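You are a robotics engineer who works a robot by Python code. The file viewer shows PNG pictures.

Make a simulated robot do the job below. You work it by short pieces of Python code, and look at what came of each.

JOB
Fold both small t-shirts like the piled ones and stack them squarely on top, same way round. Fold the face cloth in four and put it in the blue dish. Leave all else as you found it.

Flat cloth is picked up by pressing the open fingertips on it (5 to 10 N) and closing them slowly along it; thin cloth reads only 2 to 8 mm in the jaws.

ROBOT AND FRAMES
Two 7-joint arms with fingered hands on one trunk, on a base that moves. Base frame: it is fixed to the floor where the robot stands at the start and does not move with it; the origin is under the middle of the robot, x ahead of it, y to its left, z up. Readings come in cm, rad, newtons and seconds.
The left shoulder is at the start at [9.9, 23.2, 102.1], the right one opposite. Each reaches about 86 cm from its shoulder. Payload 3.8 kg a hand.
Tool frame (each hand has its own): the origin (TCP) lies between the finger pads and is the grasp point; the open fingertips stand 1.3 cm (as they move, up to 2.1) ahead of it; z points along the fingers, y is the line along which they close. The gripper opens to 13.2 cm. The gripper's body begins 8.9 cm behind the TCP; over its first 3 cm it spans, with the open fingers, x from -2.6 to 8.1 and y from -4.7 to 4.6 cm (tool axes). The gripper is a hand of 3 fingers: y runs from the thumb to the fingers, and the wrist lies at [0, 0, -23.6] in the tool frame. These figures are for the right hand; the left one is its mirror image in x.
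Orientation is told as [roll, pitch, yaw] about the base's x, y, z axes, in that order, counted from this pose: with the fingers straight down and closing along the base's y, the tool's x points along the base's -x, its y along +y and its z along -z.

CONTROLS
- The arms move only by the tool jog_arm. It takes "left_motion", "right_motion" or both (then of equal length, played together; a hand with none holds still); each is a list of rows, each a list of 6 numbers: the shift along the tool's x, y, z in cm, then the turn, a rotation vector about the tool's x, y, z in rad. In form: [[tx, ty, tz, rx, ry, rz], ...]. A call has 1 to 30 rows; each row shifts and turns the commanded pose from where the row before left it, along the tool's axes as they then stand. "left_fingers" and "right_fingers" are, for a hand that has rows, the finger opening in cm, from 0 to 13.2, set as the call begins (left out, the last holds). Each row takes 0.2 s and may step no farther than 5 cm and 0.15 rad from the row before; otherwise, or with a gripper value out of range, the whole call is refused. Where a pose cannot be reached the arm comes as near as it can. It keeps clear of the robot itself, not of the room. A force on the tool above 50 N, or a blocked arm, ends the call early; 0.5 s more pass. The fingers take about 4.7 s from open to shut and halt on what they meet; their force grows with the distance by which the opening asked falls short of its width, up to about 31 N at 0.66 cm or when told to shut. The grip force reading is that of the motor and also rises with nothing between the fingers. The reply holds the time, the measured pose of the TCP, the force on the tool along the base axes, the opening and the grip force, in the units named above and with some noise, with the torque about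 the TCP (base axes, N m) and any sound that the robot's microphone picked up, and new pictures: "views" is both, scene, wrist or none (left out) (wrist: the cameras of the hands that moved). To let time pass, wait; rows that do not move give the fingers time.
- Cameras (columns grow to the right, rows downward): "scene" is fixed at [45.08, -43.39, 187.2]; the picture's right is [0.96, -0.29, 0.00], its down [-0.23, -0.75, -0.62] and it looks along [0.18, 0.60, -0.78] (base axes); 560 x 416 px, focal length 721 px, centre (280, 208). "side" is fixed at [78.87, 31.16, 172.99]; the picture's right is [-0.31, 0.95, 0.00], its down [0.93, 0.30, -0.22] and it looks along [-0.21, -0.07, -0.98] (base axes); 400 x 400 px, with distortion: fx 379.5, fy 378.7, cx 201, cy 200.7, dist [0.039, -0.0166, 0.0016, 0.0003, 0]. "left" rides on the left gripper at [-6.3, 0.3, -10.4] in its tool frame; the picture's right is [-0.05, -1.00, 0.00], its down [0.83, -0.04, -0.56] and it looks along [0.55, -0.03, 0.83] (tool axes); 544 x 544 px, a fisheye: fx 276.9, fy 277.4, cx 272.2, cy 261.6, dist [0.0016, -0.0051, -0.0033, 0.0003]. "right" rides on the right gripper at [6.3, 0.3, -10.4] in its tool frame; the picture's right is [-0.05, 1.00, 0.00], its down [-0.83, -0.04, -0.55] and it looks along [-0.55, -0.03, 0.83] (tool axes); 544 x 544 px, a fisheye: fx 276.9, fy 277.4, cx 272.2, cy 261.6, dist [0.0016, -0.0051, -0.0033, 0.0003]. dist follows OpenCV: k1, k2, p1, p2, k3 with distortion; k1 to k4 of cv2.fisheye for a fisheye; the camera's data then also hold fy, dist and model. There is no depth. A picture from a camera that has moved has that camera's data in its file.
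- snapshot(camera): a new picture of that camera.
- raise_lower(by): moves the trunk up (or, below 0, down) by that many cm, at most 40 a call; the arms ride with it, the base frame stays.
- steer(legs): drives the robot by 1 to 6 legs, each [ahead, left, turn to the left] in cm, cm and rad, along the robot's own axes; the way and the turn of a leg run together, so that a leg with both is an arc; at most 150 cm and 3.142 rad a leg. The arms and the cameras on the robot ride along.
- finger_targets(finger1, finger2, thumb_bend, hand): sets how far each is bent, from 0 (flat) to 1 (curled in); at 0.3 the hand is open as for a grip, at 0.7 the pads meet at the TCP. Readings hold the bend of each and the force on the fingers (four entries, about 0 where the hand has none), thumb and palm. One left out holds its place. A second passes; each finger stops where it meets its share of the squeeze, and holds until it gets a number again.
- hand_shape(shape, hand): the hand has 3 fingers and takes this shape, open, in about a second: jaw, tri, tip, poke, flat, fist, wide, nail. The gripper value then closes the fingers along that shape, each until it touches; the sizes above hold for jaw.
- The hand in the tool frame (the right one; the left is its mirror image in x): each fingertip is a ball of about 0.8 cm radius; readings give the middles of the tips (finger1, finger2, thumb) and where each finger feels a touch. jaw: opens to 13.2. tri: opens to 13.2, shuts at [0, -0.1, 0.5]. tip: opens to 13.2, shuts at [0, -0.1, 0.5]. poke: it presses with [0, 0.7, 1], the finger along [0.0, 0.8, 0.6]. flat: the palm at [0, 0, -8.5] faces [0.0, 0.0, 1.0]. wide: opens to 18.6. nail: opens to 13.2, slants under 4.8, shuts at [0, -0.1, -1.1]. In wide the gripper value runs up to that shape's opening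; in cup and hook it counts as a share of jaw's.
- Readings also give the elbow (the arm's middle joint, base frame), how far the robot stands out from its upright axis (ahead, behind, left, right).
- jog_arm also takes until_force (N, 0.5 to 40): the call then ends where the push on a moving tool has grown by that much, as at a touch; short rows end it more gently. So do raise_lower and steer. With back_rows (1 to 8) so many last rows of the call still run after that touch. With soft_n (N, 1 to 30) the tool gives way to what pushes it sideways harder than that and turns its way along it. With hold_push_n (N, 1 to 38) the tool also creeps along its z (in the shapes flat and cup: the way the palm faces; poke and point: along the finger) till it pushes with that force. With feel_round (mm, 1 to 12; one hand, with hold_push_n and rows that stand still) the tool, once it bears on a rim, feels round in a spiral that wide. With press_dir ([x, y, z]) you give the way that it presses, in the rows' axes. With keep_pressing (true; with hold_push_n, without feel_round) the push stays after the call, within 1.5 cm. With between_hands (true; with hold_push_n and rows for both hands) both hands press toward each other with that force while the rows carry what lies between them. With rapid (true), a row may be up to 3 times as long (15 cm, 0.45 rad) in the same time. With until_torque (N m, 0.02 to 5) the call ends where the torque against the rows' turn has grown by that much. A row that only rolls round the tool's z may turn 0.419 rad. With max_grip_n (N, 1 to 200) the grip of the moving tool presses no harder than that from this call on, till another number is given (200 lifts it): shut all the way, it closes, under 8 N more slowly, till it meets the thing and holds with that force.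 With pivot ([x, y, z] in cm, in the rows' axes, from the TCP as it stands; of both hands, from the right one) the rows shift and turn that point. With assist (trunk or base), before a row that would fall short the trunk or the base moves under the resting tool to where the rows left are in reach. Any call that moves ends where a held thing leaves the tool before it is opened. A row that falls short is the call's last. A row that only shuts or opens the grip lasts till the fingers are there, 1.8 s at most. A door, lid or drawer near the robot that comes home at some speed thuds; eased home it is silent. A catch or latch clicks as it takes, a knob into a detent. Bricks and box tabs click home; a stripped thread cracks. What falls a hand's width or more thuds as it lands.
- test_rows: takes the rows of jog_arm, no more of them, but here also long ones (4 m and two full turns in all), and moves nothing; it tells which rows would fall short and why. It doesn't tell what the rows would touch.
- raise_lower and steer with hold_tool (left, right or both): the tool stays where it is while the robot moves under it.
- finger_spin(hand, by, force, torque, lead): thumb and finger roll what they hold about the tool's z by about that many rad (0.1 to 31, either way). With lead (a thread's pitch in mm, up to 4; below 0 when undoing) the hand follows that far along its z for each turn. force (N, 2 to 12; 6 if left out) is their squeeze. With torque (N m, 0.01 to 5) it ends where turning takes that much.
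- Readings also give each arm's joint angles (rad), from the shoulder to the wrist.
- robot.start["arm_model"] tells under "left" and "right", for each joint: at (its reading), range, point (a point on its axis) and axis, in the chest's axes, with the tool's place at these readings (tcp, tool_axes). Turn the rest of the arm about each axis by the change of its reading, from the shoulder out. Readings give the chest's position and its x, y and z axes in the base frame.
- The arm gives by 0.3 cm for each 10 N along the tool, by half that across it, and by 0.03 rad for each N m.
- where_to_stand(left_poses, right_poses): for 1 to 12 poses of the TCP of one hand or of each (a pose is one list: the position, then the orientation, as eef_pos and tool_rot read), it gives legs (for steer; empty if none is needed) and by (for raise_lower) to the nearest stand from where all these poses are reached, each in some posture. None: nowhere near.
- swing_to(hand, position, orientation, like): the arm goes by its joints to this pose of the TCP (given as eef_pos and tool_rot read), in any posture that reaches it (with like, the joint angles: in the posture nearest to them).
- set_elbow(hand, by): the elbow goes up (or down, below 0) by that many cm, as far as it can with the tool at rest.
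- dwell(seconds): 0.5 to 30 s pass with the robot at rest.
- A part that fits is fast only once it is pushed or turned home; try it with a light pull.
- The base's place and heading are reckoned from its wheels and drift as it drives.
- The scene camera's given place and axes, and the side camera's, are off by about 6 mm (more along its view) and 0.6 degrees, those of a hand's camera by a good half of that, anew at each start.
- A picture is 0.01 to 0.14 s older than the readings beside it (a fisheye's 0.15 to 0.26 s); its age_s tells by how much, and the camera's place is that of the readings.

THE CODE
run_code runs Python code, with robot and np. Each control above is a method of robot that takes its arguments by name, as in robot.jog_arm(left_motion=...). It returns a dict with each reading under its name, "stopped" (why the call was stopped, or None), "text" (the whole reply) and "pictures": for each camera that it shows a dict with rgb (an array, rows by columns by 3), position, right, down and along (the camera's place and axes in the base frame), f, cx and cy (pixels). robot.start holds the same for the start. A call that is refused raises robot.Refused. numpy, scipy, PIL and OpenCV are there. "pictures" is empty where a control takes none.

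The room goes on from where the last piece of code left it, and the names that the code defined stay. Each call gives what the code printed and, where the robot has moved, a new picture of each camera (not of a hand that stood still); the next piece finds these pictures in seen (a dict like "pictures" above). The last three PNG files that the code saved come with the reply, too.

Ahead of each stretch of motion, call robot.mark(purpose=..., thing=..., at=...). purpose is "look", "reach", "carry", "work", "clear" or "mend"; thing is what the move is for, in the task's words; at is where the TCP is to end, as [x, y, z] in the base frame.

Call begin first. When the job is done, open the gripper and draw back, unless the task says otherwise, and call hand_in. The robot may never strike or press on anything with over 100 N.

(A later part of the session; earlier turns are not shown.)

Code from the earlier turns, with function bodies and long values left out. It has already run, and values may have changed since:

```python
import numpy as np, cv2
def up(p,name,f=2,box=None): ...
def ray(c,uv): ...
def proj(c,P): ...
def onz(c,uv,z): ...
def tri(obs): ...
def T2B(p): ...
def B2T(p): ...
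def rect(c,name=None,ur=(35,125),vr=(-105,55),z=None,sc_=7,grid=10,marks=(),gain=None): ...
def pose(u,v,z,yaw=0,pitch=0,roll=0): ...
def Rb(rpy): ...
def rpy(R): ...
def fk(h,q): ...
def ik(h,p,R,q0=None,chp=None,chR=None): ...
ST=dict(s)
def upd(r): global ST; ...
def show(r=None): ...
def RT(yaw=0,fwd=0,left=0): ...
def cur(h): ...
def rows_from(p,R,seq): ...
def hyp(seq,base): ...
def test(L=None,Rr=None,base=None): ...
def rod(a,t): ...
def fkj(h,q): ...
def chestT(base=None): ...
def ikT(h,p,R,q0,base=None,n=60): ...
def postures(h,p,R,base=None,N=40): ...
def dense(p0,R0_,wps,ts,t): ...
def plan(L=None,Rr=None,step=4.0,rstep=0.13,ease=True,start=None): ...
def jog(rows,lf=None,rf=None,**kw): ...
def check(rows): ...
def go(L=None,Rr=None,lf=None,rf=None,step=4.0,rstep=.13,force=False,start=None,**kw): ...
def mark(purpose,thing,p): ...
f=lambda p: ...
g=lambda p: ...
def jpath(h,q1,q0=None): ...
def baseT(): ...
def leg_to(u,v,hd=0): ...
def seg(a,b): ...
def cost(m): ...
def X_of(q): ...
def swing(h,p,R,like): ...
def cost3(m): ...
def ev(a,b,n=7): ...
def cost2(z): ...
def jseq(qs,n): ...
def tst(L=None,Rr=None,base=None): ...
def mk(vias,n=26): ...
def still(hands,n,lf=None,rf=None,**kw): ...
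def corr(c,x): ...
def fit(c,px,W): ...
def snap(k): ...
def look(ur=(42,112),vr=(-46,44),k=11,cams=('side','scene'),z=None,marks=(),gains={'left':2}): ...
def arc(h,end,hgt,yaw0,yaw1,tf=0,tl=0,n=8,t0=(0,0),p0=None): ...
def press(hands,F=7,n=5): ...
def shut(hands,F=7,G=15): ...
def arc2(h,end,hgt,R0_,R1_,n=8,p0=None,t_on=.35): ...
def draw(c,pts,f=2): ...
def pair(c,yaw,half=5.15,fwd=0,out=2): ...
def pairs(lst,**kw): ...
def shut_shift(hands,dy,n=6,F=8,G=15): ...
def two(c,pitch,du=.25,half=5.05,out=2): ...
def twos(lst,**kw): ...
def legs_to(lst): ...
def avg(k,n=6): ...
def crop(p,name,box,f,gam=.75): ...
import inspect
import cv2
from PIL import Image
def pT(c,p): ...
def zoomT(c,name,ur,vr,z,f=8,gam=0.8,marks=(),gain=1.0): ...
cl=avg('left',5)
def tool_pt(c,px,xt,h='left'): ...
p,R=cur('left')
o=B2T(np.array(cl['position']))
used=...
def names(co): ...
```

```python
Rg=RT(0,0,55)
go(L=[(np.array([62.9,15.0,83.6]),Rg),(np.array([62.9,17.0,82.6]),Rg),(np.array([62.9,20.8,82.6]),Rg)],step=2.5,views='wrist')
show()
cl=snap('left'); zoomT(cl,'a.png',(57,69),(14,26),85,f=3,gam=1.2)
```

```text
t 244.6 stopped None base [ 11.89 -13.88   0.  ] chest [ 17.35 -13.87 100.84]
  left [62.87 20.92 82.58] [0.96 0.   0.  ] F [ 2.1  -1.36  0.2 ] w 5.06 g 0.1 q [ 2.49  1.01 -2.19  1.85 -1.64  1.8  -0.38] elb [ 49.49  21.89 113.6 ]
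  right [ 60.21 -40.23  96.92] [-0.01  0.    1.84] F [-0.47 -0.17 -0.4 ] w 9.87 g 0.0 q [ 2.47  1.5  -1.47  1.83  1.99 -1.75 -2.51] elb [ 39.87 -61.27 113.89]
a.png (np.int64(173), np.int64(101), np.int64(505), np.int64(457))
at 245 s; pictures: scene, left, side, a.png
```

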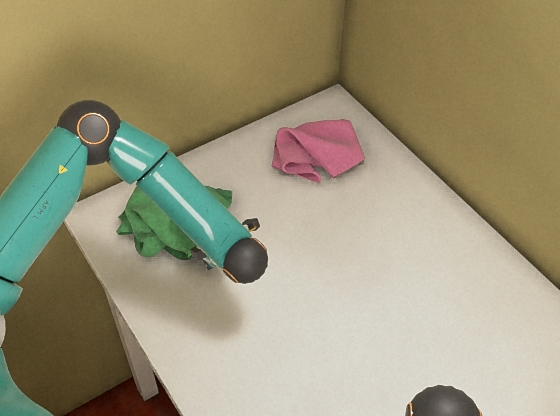

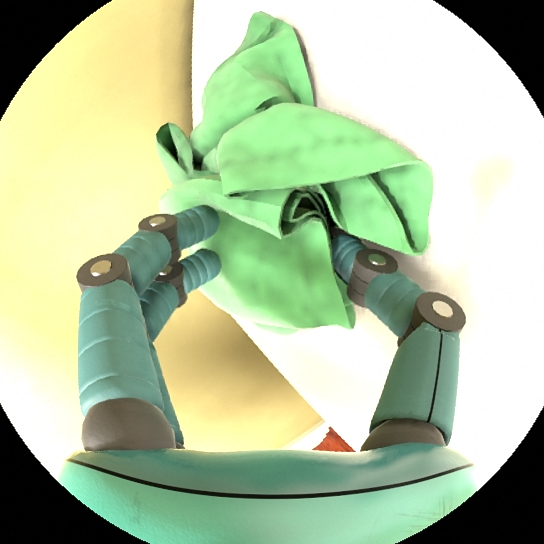

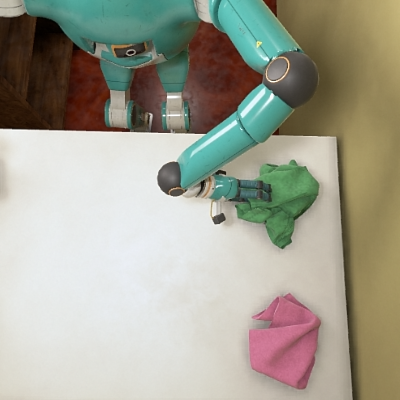

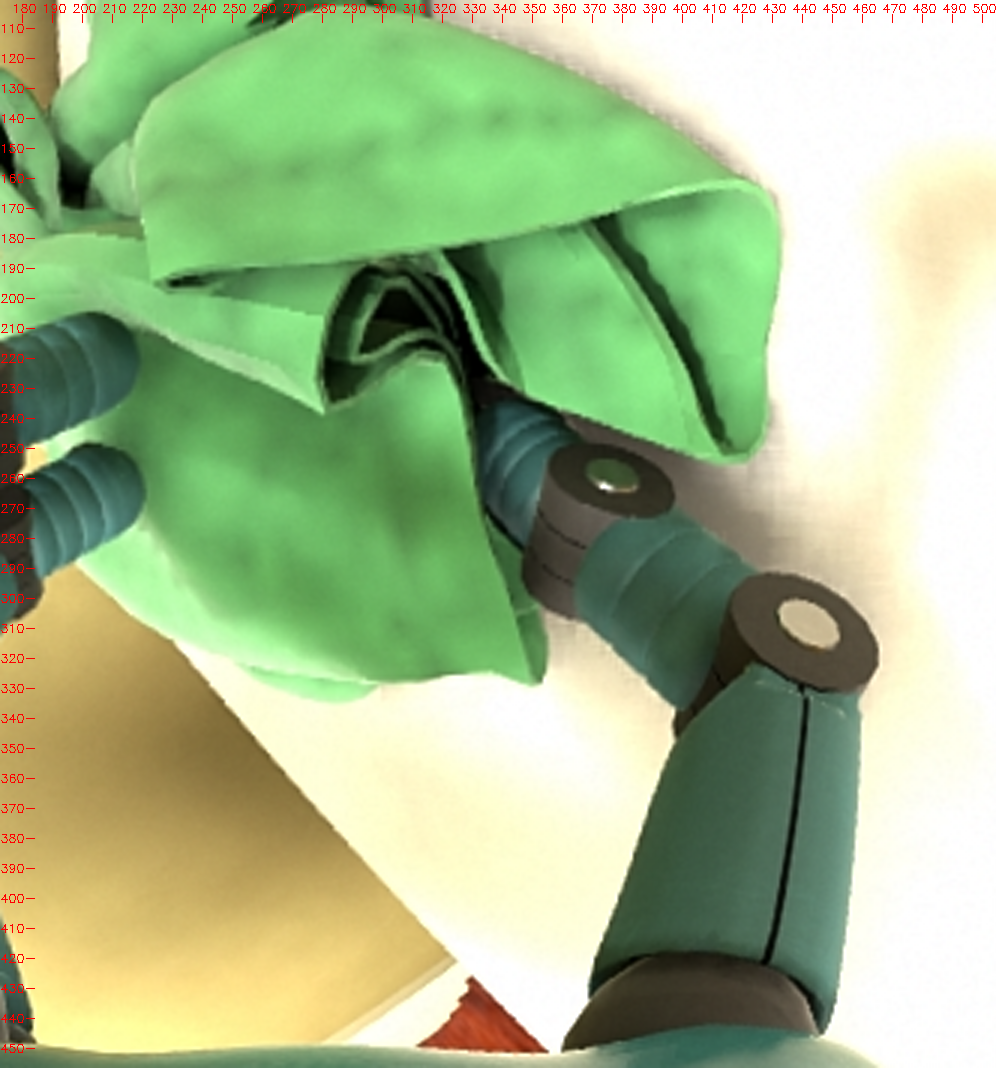

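```python
still(['left'],1,lf=0,max_grip_n=18)
show()
if ST['left_gripper_width']>0.9:
    still(['left'],2,lf=0); show()
mark('work','green t-shirt',(70,-2,130))
Lp=[(np.array([63.3,20.5,100]),RT(0,10,45)),(np.array([67,8,120]),RT(0,45,25)),(np.array([70,-2,130]),RT(0,65,0))]
print(tst(L=Lp))
```

```text
t 247.9 stopped None base [ 11.89 -13.89   0.  ] chest [ 17.35 -13.88 100.84]
  left [62.86 20.87 82.6 ] [ 0.96  0.   -0.  ] F [ 2.13 -1.27  0.4 ] w 0.0 g 17.8 q [ 2.49  1.01 -2.19  1.85 -1.64  1.8  -0.38] elb [ 49.45  21.79 113.6 ]
  right [ 60.21 -40.23  96.93] [-0.01  0.    1.84] F [-0.32 -0.01 -0.4 ] w 9.87 g 0.1 q [ 2.47  1.5  -1.47  1.83  1.99 -1.75 -2.51] elb [ 39.87 -61.27 113.89]
['every row is in reach']
at 248 s; pictures: scene, left, side
```

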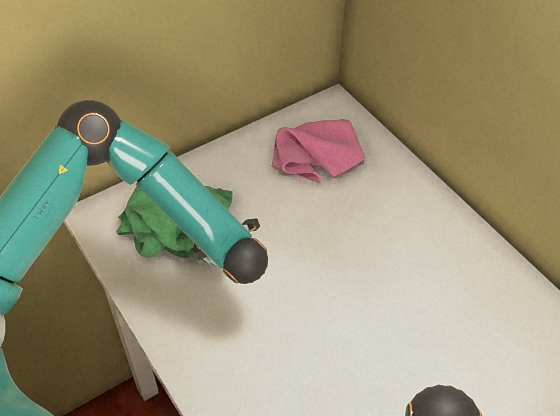

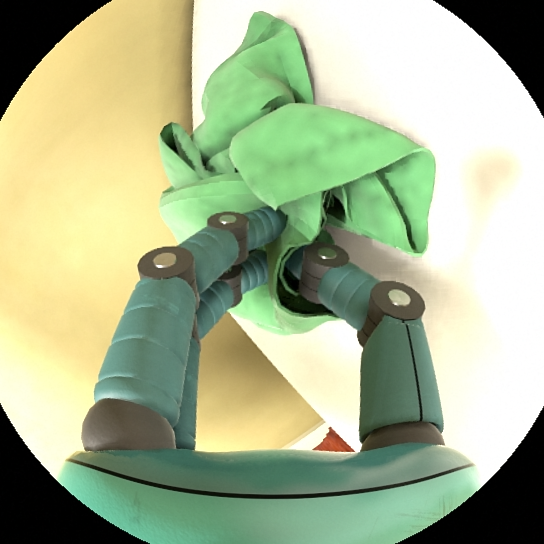

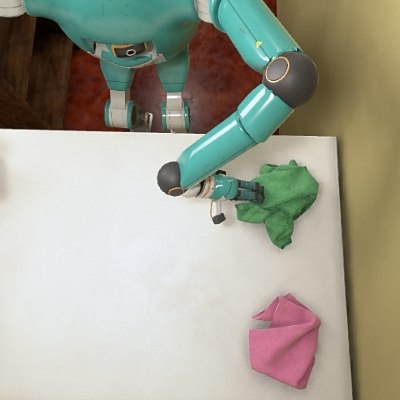

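```python
from scipy.spatial.transform import Rotation as Rot
def RZ(a): return Rot.from_euler('z',a,degrees=True).as_matrix()
Rg=RT(0,0,55)
Lp=[(np.array([63.3,20.5,98]),RZ(-10)@Rg),(np.array([67,10,118]),RZ(-55)@Rg),(np.array([70,-5,131]),RT(-90,62,0))]
print(tst(L=Lp))
if 'every row' in str(tst(L=Lp)):
    go(L=Lp,views='both'); show()
```

```text
['every row is in reach']
t 251.7 stopped None base [ 11.88 -13.87   0.  ] chest [ 17.34 -13.87 100.89]
  left [ 70.08  -5.03 131.04] [ 1.08  0.   -1.57] F [-0.02 -0.41 -1.7 ] w 0.0 g 17.8 q [ 2.84  0.96 -1.17  1.46 -1.89  1.71 -2.13] elb [ 43.49  18.59 124.62]
  right [ 60.21 -40.2   96.92] [-0.01  0.    1.84] F [-0.16  0.15 -0.6 ] w 9.87 g 0.0 q [ 2.47  1.5  -1.47  1.83  1.99 -1.75 -2.51] elb [ 39.84 -61.27 114.02]
at 252 s; pictures: scene, left, side
```

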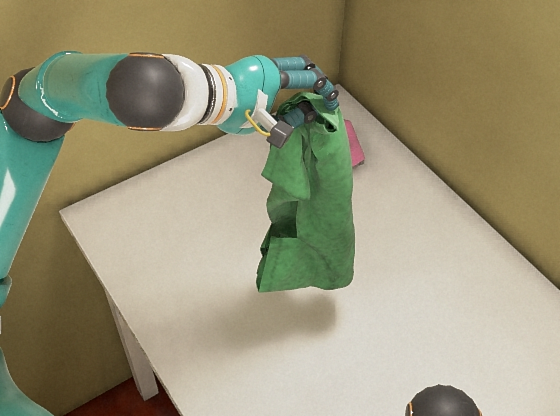

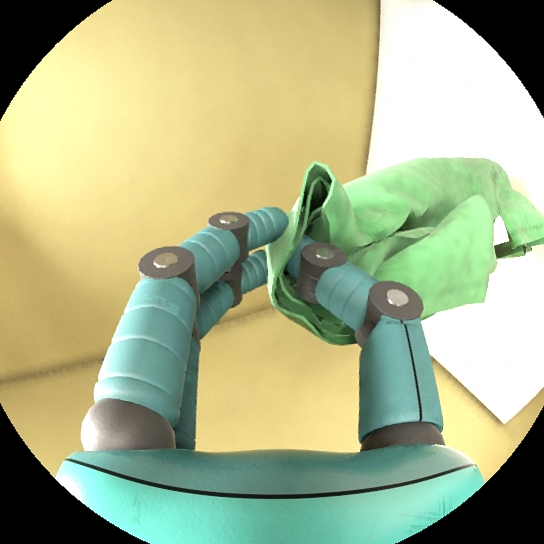

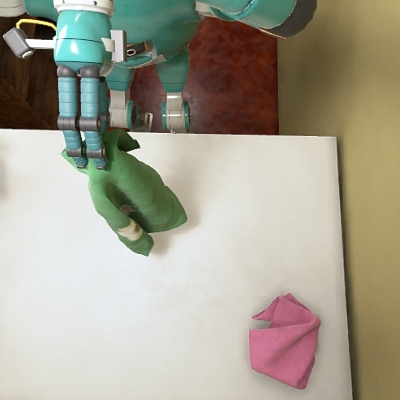

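```python
cs=avg('side',8); cc=avg('scene',8); cl=avg('left',4); cr=avg('right',4)
def zoomP(c,name,box,f=5,gam=0.8,marks=(),gain=1.0,tick=10):
    x0,y0,x1,y1=box
    im=np.asarray(c['rgb'])[y0:y1,x0:x1].astype(np.float32)*gain
    im=cv2.resize(im,None,fx=f,fy=f,interpolation=cv2.INTER_CUBIC)
    im=255*(np.clip(im,0,255)/255)**gam
    im=np.clip(im,0,255).astype(np.uint8).copy()
    for xx in range((x0//tick+1)*tick,x1,tick):
        cv2.putText(im,str(xx),(int((xx-x0+.5)*f)-10,12),0,0.4,(255,0,0),1); cv2.line(im,(int((xx-x0+.5)*f),14),(int((xx-x0+.5)*f),22),(255,0,0),1)
    for yy in range((y0//tick+1)*tick,y1,tick):
        cv2.putText(im,str(yy),(0,int((yy-y0+.5)*f)+4),0,0.4,(255,0,0),1); cv2.line(im,(26,int((yy-y0+.5)*f)),(34,int((yy-y0+.5)*f)),(255,0,0),1)
    for m in marks:
        qq=pT(c,m); cv2.circle(im,(int((qq[0]-x0+.5)*f),int((qq[1]-y0+.5)*f)),4,(255,0,255),1)
    Image.fromarray(im).save(name)
zoomP(cc,'a.png',(235,75,380,305),f=4,gam=0.65)
zoomP(cs,'b.png',(50,110,200,270),f=5,gam=0.7)
zoomP(cl,'c.png',(250,130,544,360),f=3,gam=1.4,tick=20)
```

```text
at 258 s; pictures: a.png, b.png, c.png
```

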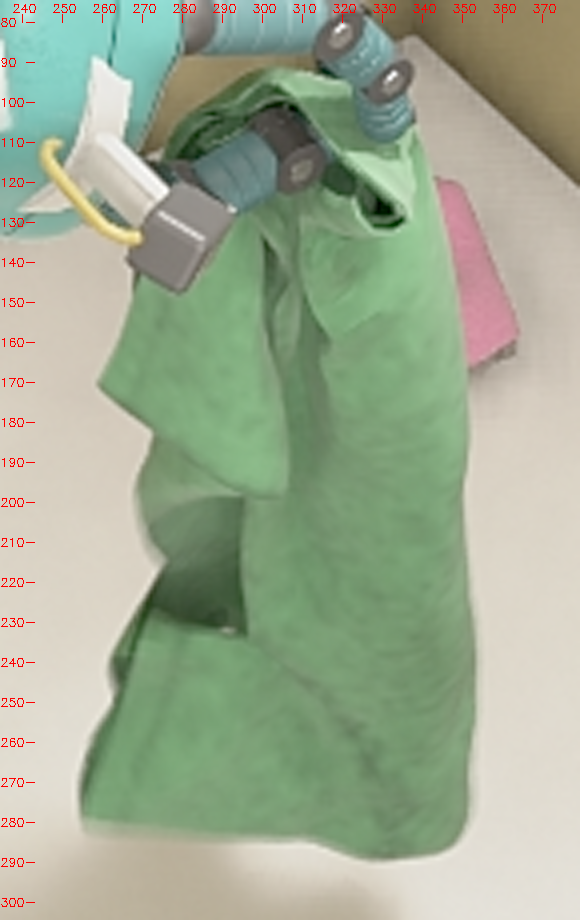

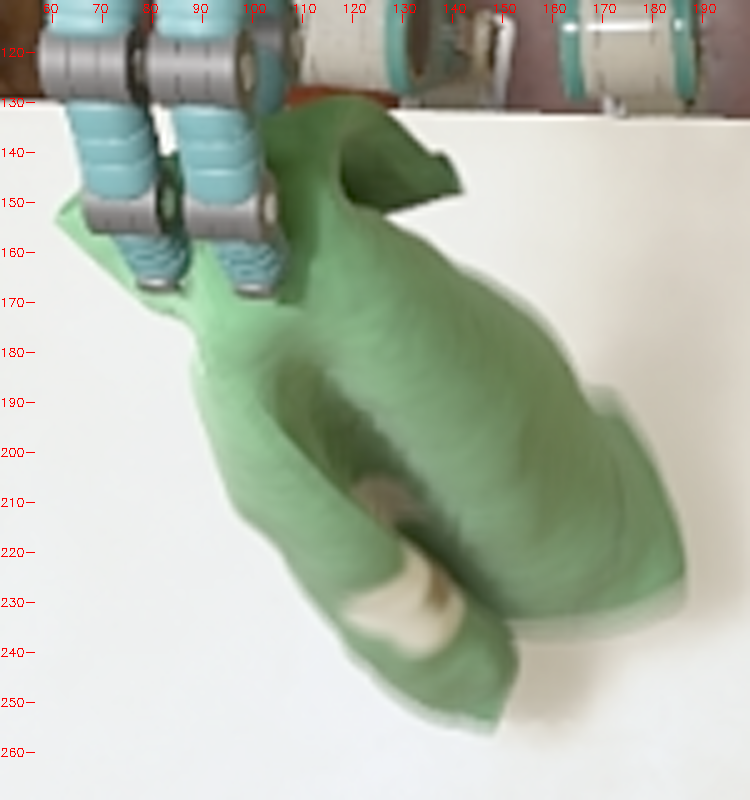

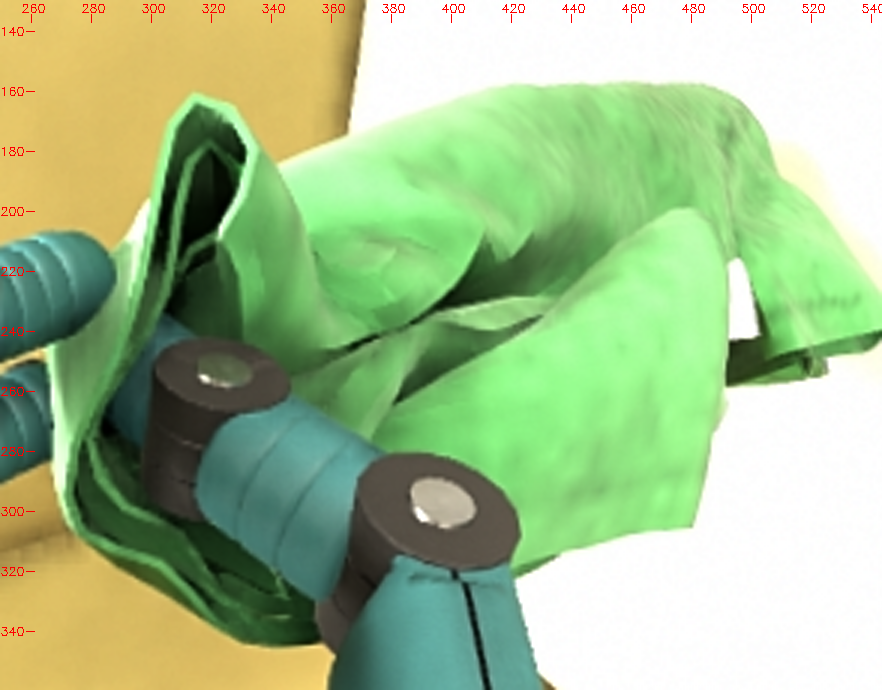

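```python
cs=snap('side'); cc=snap('scene'); cl=snap('left'); cr=snap('right')
def T3(*l):
    r=tri(list(l)); return B2T(r[0]).round(1), np.round(r[1],1).tolist()
print('flap a',T3((cc,(259,170)),(cl,(480,305))))
print('flap b',T3((cc,(305,198)),(cl,(482,200))))
print('flap a side',T3((cc,(259,170)),(cs,(143,148))))
print('pleat',T3((cc,(335,130)),(cl,(315,163))))
for z in (105,110,115,120,125): print(z,B2T(onz(cs,(143,148),z)).round(1),B2T(onz(cs,(120,130),z)).round(1))
zoomP(cc,'a.png',(235,75,380,305),f=4,gam=0.65)
zoomP(cs,'b.png',(50,110,200,270),f=5,gam=0.7)
zoomP(cr,'c.png',(0,300,544,544),f=2,gam=0.8,tick=40)
```

```text
flap a (array([ 63.7,  -1.5, 118.3]), [[-0.2, -0.1], [0.0, -0.4]])
flap b (array([ 67. ,  -7.4, 116.4]), [[0.9, -0.2], [1.1, 1.2]])
flap a side (array([ 64. ,  -1.7, 118.2]), [[2.7, 0.6], [1.6, -1.7]])
pleat (array([ 69.1,  -9.4, 129.6]), [[-0.0, -3.4], [8.8, -5.1]])
105 [[ 59.4  -4.1 105. ]] [[ 55.9  -8.6 105. ]]
110 [[ 61.2  -3.3 110. ]] [[ 58.   -7.5 110. ]]
115 [[ 63.1  -2.5 115. ]] [[ 60.1  -6.3 115. ]]
120 [[ 65.   -1.6 120. ]] [[ 62.2  -5.1 120. ]]
125 [[ 66.8  -0.8 125. ]] [[ 64.4  -4.  125. ]]
at 260 s; pictures: a.png, b.png, c.png
```

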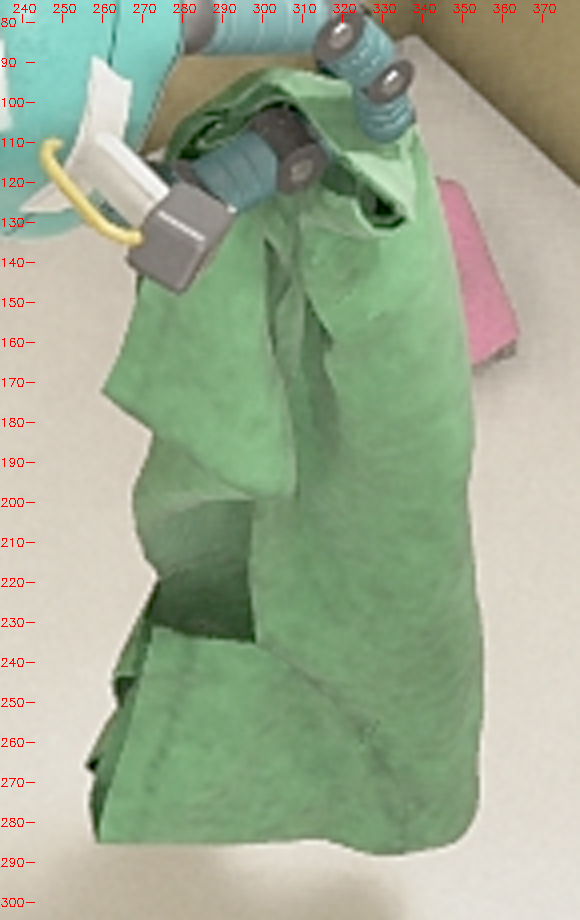

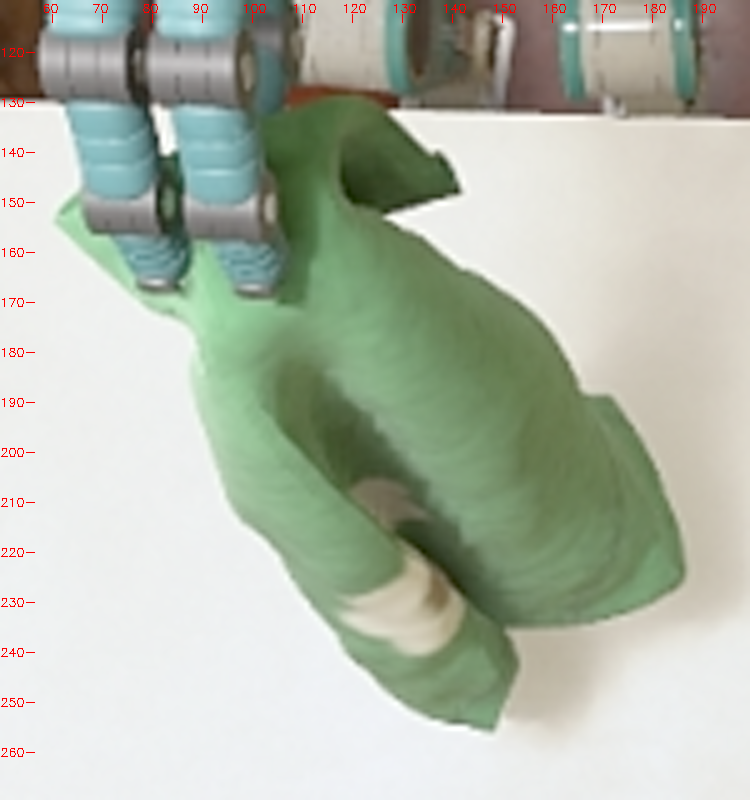

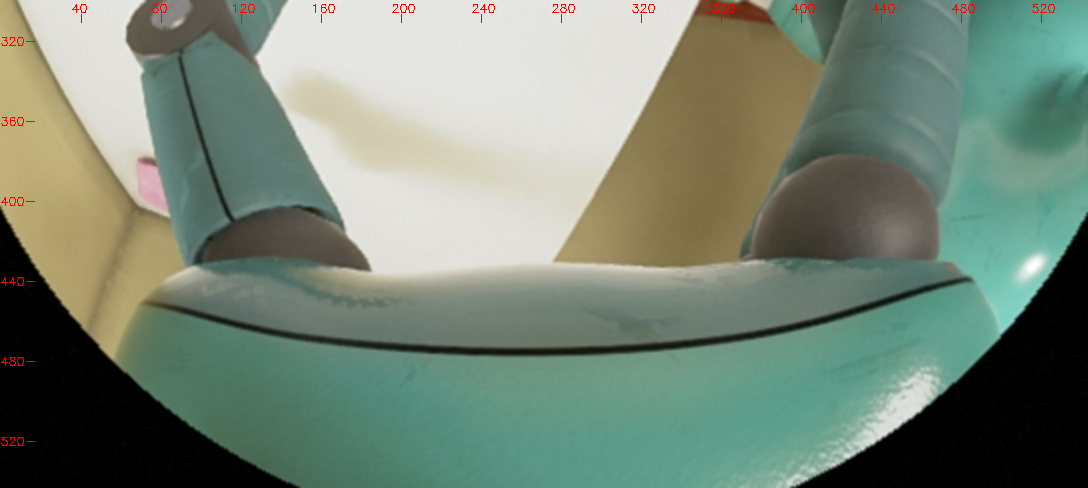

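```python
V=-12
Lp=[(np.array([58,-10,128.]),RT(-90,45,0)),(np.array([49,V,119.]),RT(-90,20,0)),(np.array([56,V,113.]),RT(-90,15,0)),(np.array([67,V,102.]),RT(-90,8,0)),(np.array([77,V,90.]),RT(-90,3,0)),(np.array([84,V,82.5]),RT(-90,0,0))]
print(tst(L=Lp))
for k in range(1,len(Lp)+1): print(k,tst(L=Lp[:k]))
```

```text
['left hand would fall short: row 6 (row 6: the arm is stretched; short by 4.9 cm and 0.017 rad; no clear posture reaches the last pose from here; it does with the base 10.0 cm ahead and 0.0 t']
1 ['every row is in reach']
2 ['every row is in reach']
3 ['every row is in reach']
4 ['every row is in reach']
5 ['every row is in reach']
6 ['left hand would fall short: row 6 (row 6: the arm is stretched; short by 4.9 cm and 0.017 rad; no clear posture reaches the last pose from here; it does with the base 10.0 cm ahead and 0.0 t']
at 260 s; pictures: scene, side
```

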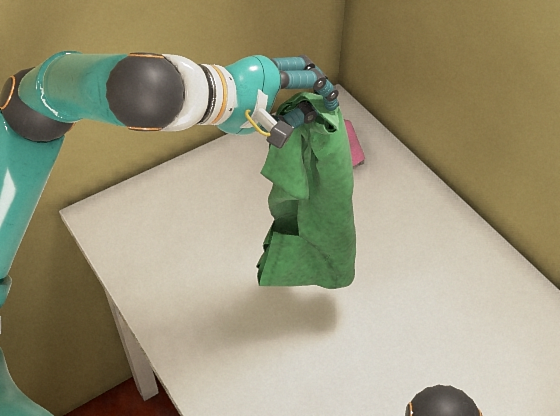

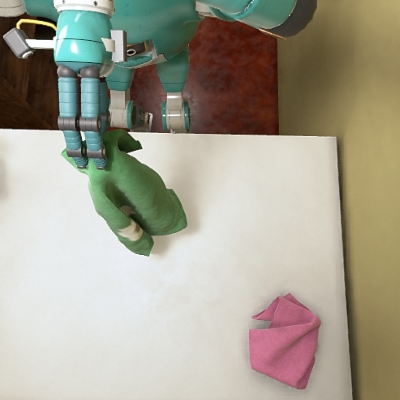

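```python
V=-10
Lp=[(np.array([58,-8,128.]),RT(-90,45,0)),(np.array([49,V,120.]),RT(-90,22,0)),(np.array([55,V,114.]),RT(-90,18,0)),(np.array([66,V,103.]),RT(-90,15,0)),(np.array([77,V,91.5]),RT(-90,15,0)),(np.array([85,V,83.]),RT(-90,17,0))]
r=tst(L=Lp); print(r)
if 'every row' in str(r):
    mark('work','green t-shirt',(85,V,83))
    go(L=Lp,step=3.2,views='both'); show()
    look((38,100),(-38,22),11,('side','scene'))
```

```text
['left hand would fall short: row 2 (row 2: joint 1, 6 at its end (1 is at the shoulder); short by 9.1 cm and 0.297 rad; another posture of the arm reaches the last pose; with assist the robot']
at 260 s; pictures: scene, side
```

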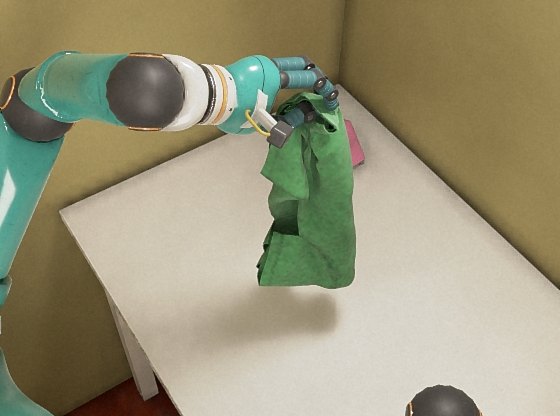

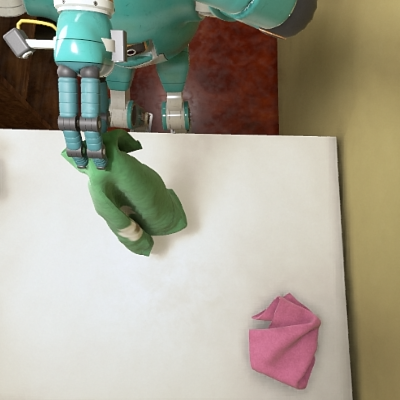

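```python
for V,u1,f1 in [(-12,51,40),(-12,51,30),(-14,50,40),(-14,50,30),(-12,53,45),(-10,53,45)]:
    Lp=[(np.array([60,V+2,128.]),RT(-90,55,0)),(np.array([u1,V,120.5]),RT(-90,f1,0)),(np.array([u1+5,V,114.]),RT(-90,f1-5,0)),(np.array([66,V,103.]),RT(-90,25,0)),(np.array([77,V,91.5]),RT(-90,20,0)),(np.array([85,V,83.]),RT(-90,20,0))]
    print(V,u1,f1,tst(L=Lp))
```

```text
-12 51 40 ['every row is in reach']
-12 51 30 ['every row is in reach']
-14 50 40 ['every row is in reach']
-14 50 30 ['every row is in reach']
-12 53 45 ['every row is in reach']
-10 53 45 ['every row is in reach']
at 260 s; pictures: scene, side
```

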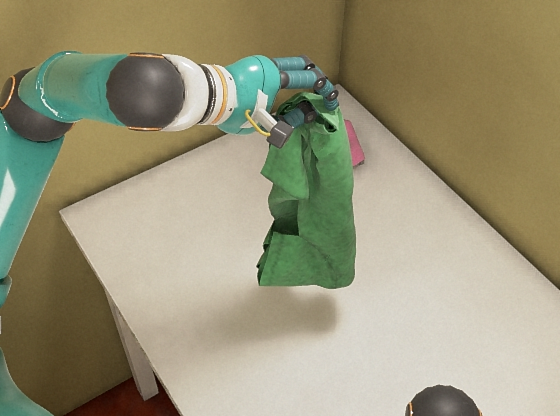

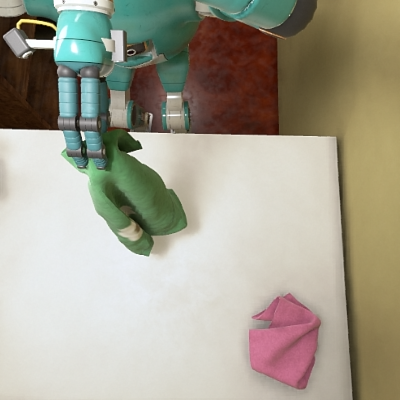

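```python
V=-12
Lp=[(np.array([60,V+2,128.]),RT(-90,55,0)),(np.array([50.5,V,120.5]),RT(-90,38,0)),(np.array([55.5,V,114.]),RT(-90,33,0)),(np.array([66,V,103.]),RT(-90,25,0)),(np.array([77,V,91.5]),RT(-90,20,0)),(np.array([85,V,83.]),RT(-90,20,0))]
mark('work','green t-shirt',(85,V,83))
go(L=Lp,step=3.4,views='both'); show()
look((38,100),(-38,22),11,('side','scene'))
```

```text
t 265.1 stopped None base [ 11.88 -13.88   0.  ] chest [ 17.34 -13.88 100.89]
  left [ 84.99 -12.05  82.91] [ 0.34 -0.   -1.57] F [-0.2  -0.67 -0.8 ] w 0.0 g 17.7 q [ 2.19  0.5  -1.37  0.83 -1.73  1.36 -2.31] elb [ 54.28   7.28 104.09]
  right [ 60.2  -40.22  96.94] [-0.01  0.    1.84] F [-0.1   0.03 -0.6 ] w 9.87 g 0.1 q [ 2.47  1.5  -1.47  1.83  1.99 -1.75 -2.51] elb [ 39.84 -61.27 114.02]
at 265 s; pictures: scene, left, side, a.png, b.png
```

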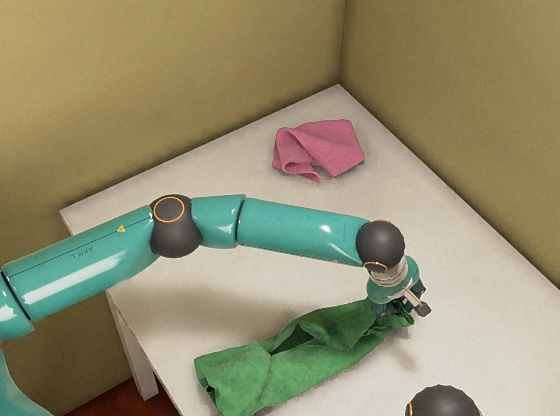

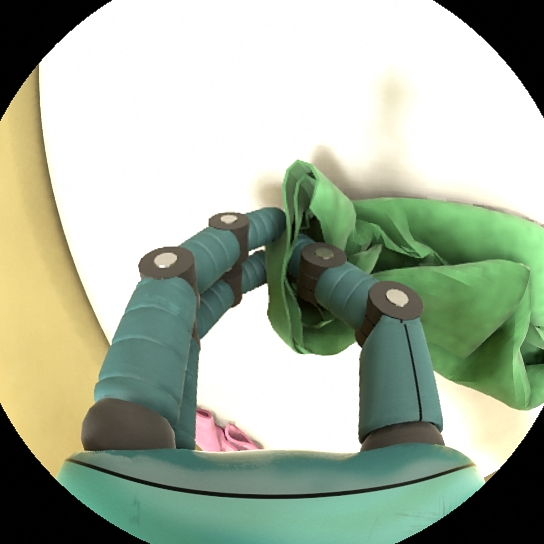

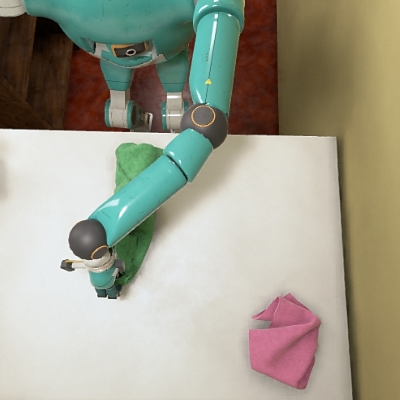

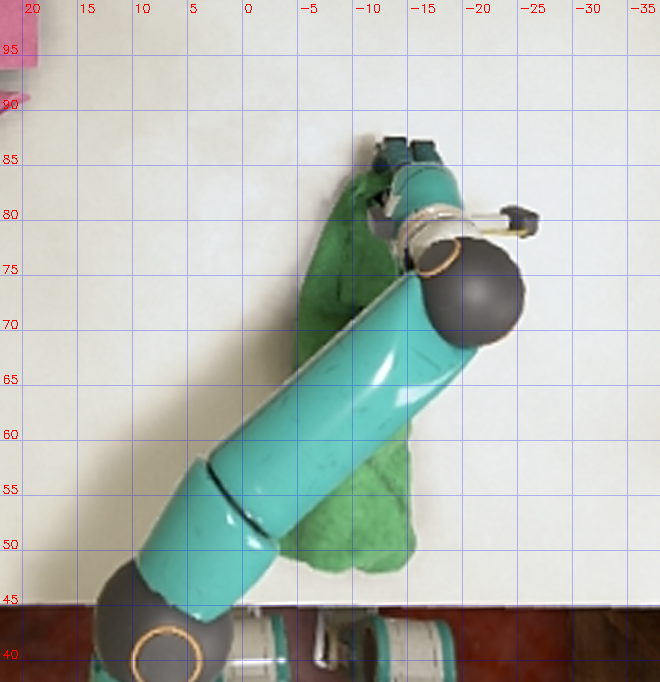

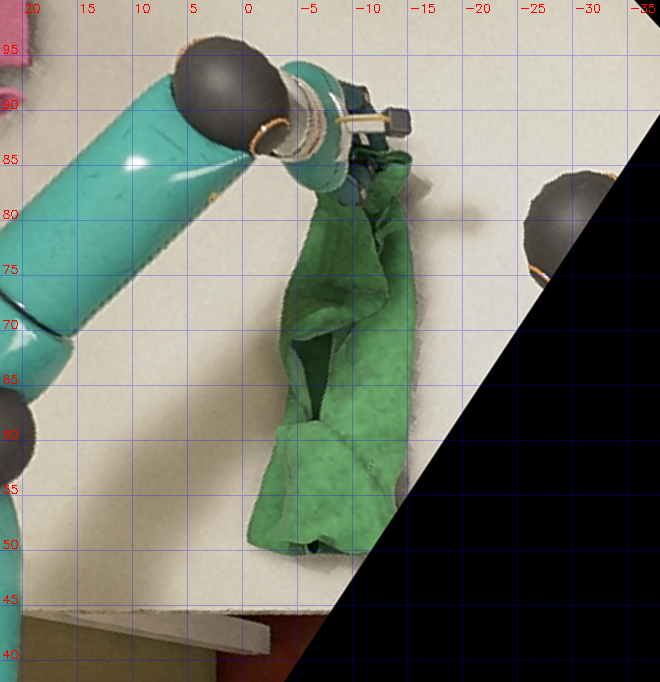

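```python
mark('clear','green t-shirt',(72,8,98))
Lp=[(np.array([85.5,V,82.5]),RT(-90,20,0)),(np.array([86.5,V,86.5]),RT(-90,20,0)),(np.array([82,-4,94.]),RT(-60,15,0)),(np.array([70,8,96.]),RT(0,0,-10))]
print(tst(L=Lp))
still(['left'],1,lf=3.5)
go(L=Lp[1:],lf=4.5,views='both'); show()
look((42,95),(-28,12),16,('side','scene','left'),z=80.5)
```

```text
['every row is in reach']
t 269.7 stopped None base [ 11.88 -13.91   0.  ] chest [ 17.34 -13.9  100.89]
  left [70.    8.   96.03] [-0.17 -0.01 -0.  ] F [-0.29 -0.96 -0.4 ] w 4.58 g 0.0 q [ 2.21  1.23 -1.19  1.41 -1.24  1.75 -0.82] elb [ 46.83  28.64 110.01]
  right [ 60.21 -40.26  96.92] [-0.01  0.    1.84] F [-0.16  0.15 -0.5 ] w 9.87 g 0.0 q [ 2.47  1.5  -1.47  1.83  1.99 -1.75 -2.51] elb [ 39.84 -61.27 114.02]
at 270 s; pictures: scene, left, side, a.png, b.png, c.png
```

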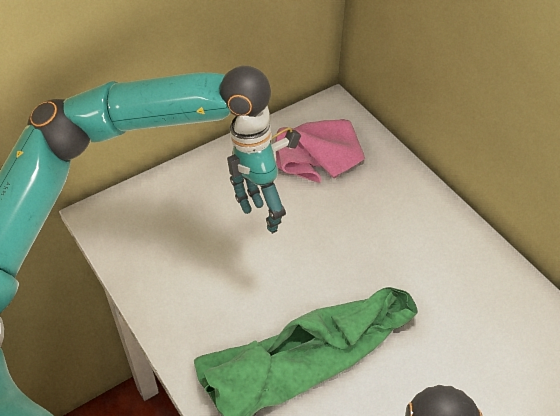

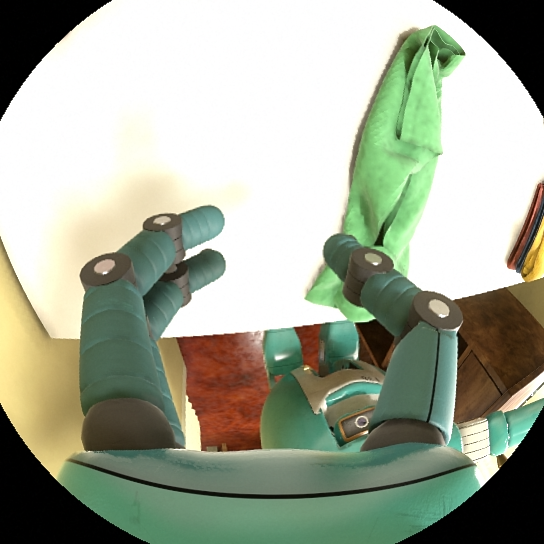

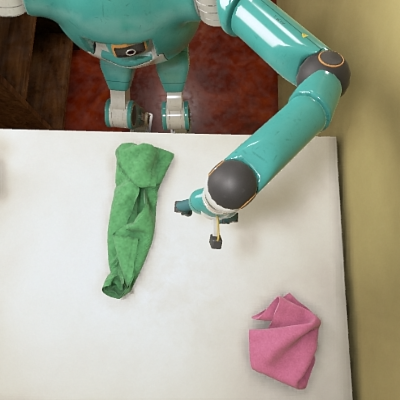

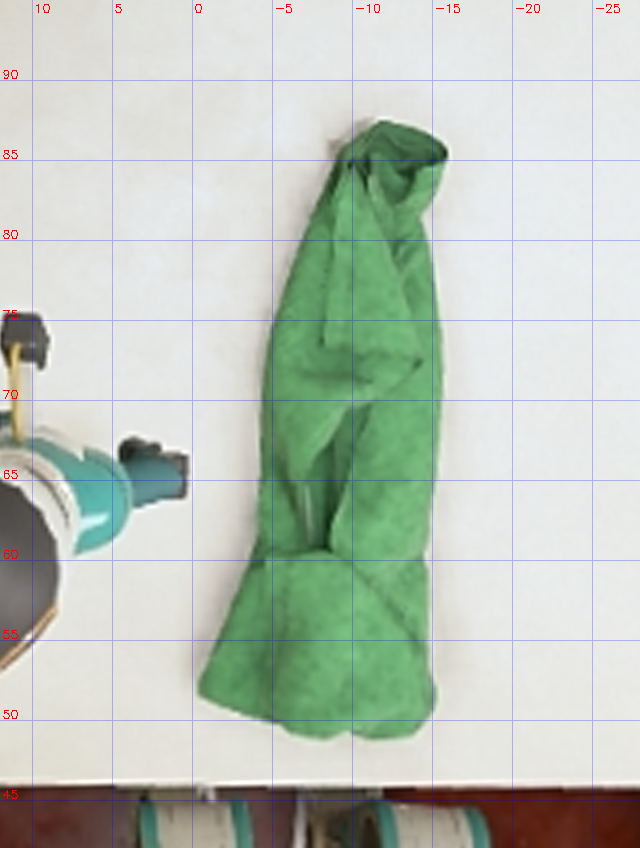

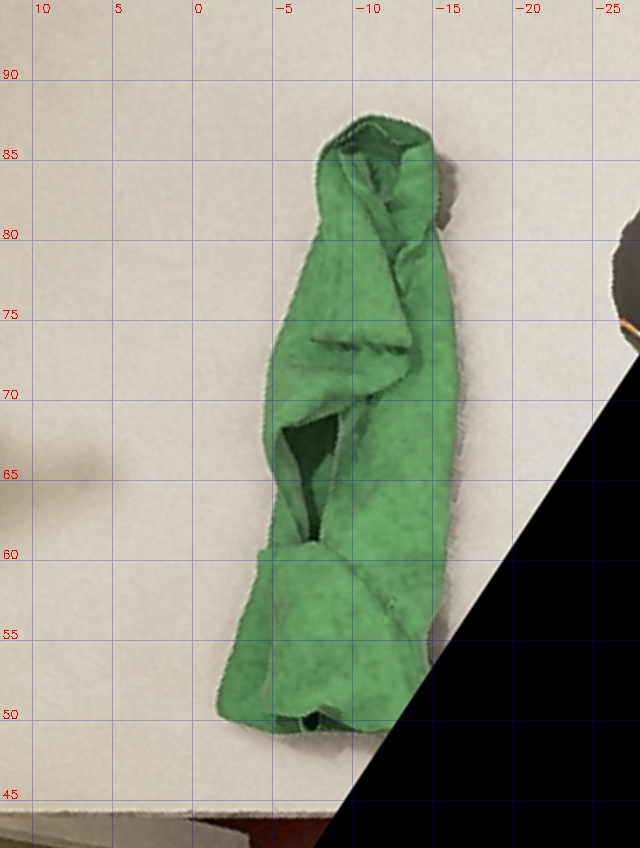

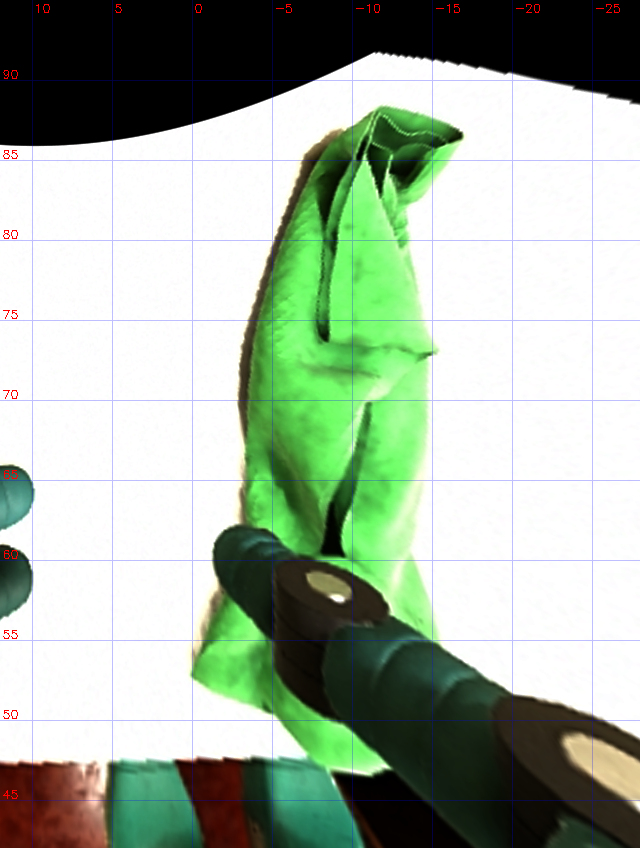

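```python
cs=avg('side',8); cc=avg('scene',8); cl=avg('left',6)
zoomP(cl,'a.png',(365,15,480,200),f=6,gam=1.5)
zoomP(cc,'b.png',(260,275,430,385),f=6,gam=0.7)
zoomP(cs,'c.png',(92,200,165,305),f=9,gam=0.8)
```

```text
at 270 s; pictures: a.png, b.png, c.png
```

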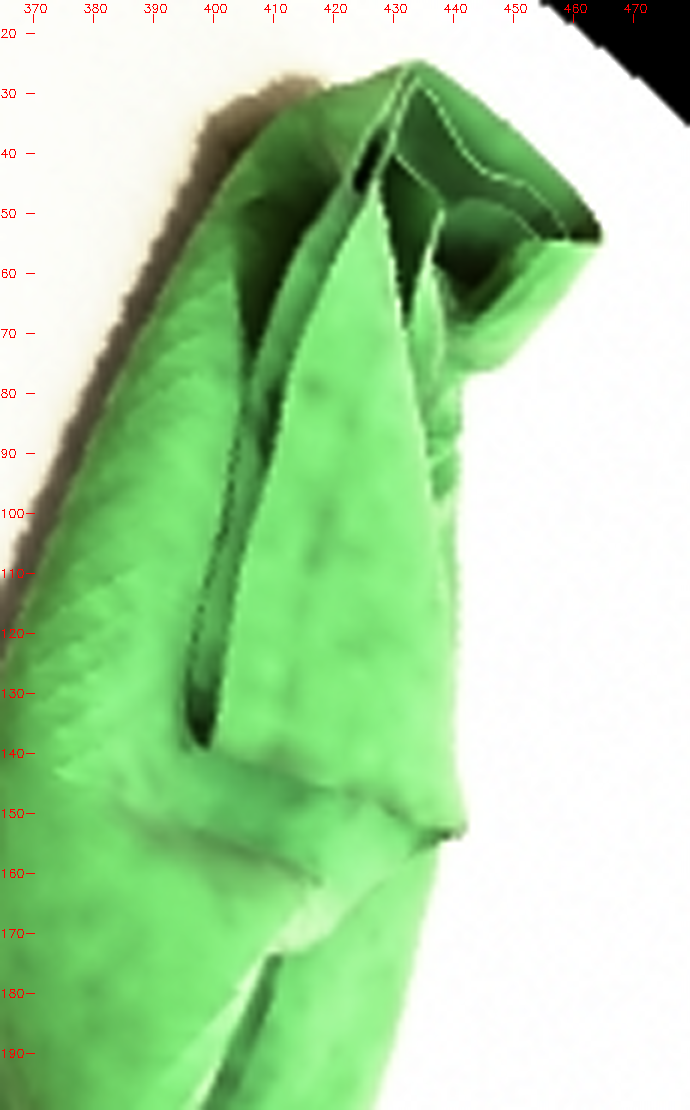

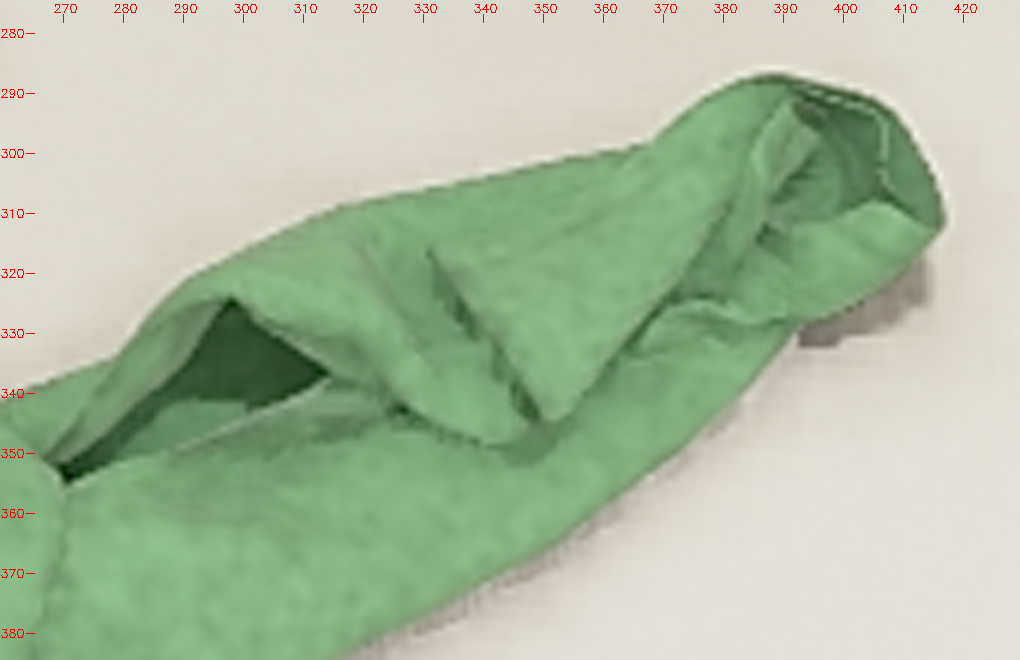

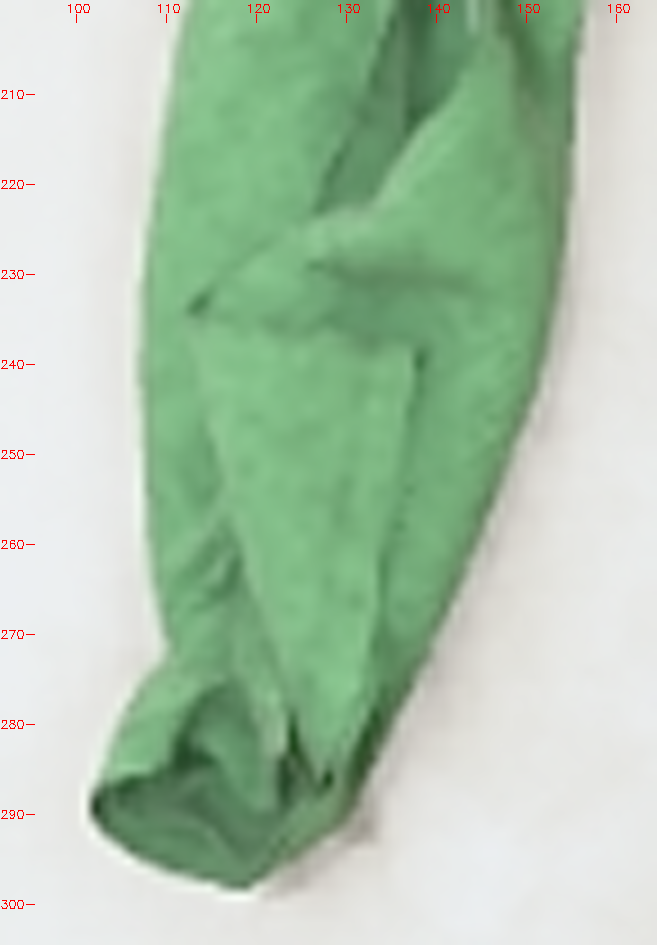

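```python
print('corner',T3((cl,(400,139)),(cs,(138,238.5)),(cc,(331,316))))
print('corner ls',T3((cl,(400,139)),(cs,(138,238.5))), T3((cs,(138,238.5)),(cc,(331,316))))
print('b',T3((cl,(442,152)),(cs,(112.5,234.5)),(cc,(351,345))))
print('apex',T3((cl,(427,45)),(cs,(127.5,286)),(cc,(391,291))))
print('pleat',T3((cl,(465,54)),(cs,(101.5,289)),(cc,(417,311))))
print('far',T3((cl,(434,25)),(cs,(118,298))))
print('pleat ret',T3((cl,(453,54)),(cs,(111,285)),(cc,(405,308))))
print('arch',T3((cs,(133,222)),(cc,(298,324))),T3((cs,(146,204)),(cc,(298,324))))
print('armpit',T3((cs,(131,186)),(cc,(270,354))))
for px in [(401,122),(405,100),(411,80),(418,60)]:
    print(px,[B2T(onz(cl,px,z)).round(1).tolist() for z in (81,82,83,84)])
for px in [(136,250),(134,260),(133,270),(131,280)]:
    print(px,[B2T(onz(cs,px,z)).round(1).tolist() for z in (81,83)])
```

```text
corner (array([73.6, -7.9, 81.4]), [[-0.4, 1.8], [0.4, 0.2], [1.1, -0.0]])
corner ls (array([73.7, -8. , 81.4]), [[-0.1, 1.1], [-0.0, 0.5]]) (array([73.5, -7.9, 81.5]), [[0.3, -0.3], [0.6, 0.0]])
b (array([ 73. , -14.1,  81.7]), [[-0.9, 2.7], [-0.2, 1.1], [0.6, -0.3]])
apex (array([84.8, -9.7, 81.9]), [[0.4, 0.7], [-0.0, 0.6], [-0.4, 0.0]])
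pleat (array([ 85.7, -15.4,  82.3]), [[1.2, 1.8], [0.6, 1.3], [-0.5, 0.4]])
far (array([ 87.8, -11.6,  80.9]), [[1.9, 3.6], [1.0, 1.7]])
pleat ret (array([ 84.8, -13.5,  81.9]), [[-0.3, 3.2], [-0.2, 1.4], [0.0, -0.8]])
arch (array([68.6, -8. , 83.4]), [[4.9, -5.5], [10.4, 0.9]]) (array([66.3, -6.7, 84.3]), [[-2.6, 2.6], [-5.3, -0.9]])
armpit (array([60.8, -9.6, 83.9]), [[1.8, -1.9], [4.0, 0.6]])
(401, 122) [[[75.6, -8.0, 81.0]], [[75.6, -7.3, 82.0]], [[75.7, -6.6, 83.0]], [[75.7, -5.9, 84.0]]]
(405, 100) [[[78.1, -8.1, 81.0]], [[78.0, -7.4, 82.0]], [[77.9, -6.7, 83.0]], [[77.9, -6.0, 84.0]]]
(411, 80) [[[80.4, -8.6, 81.0]], [[80.3, -7.9, 82.0]], [[80.1, -7.1, 83.0]], [[79.9, -6.4, 84.0]]]
(418, 60) [[[83.0, -9.3, 81.0]], [[82.7, -8.5, 82.0]], [[82.4, -7.8, 83.0]], [[82.2, -7.0, 84.0]]]
(136, 250) [[[76.3, -8.4, 81.0]], [[76.4, -8.0, 83.0]]]
(134, 260) [[[78.6, -8.7, 81.0]], [[78.8, -8.4, 83.0]]]
(133, 270) [[[81.0, -8.8, 81.0]], [[81.0, -8.5, 83.0]]]
(131, 280) [[[83.3, -9.1, 81.0]], [[83.3, -8.8, 83.0]]]
at 270 s; pictures: none, as the robot has not moved
```

```python
cr=avg('right',4)
zoomP(cc,'b.png',(180,325,300,416),f=8,gam=0.7)
zoomP(cs,'c.png',(105,132,185,212),f=10,gam=0.8)
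zoomP(cl,'a.png',(290,200,430,335),f=6,gam=1.4)
```

```text
at 270 s; pictures: b.png, c.png, a.png
```

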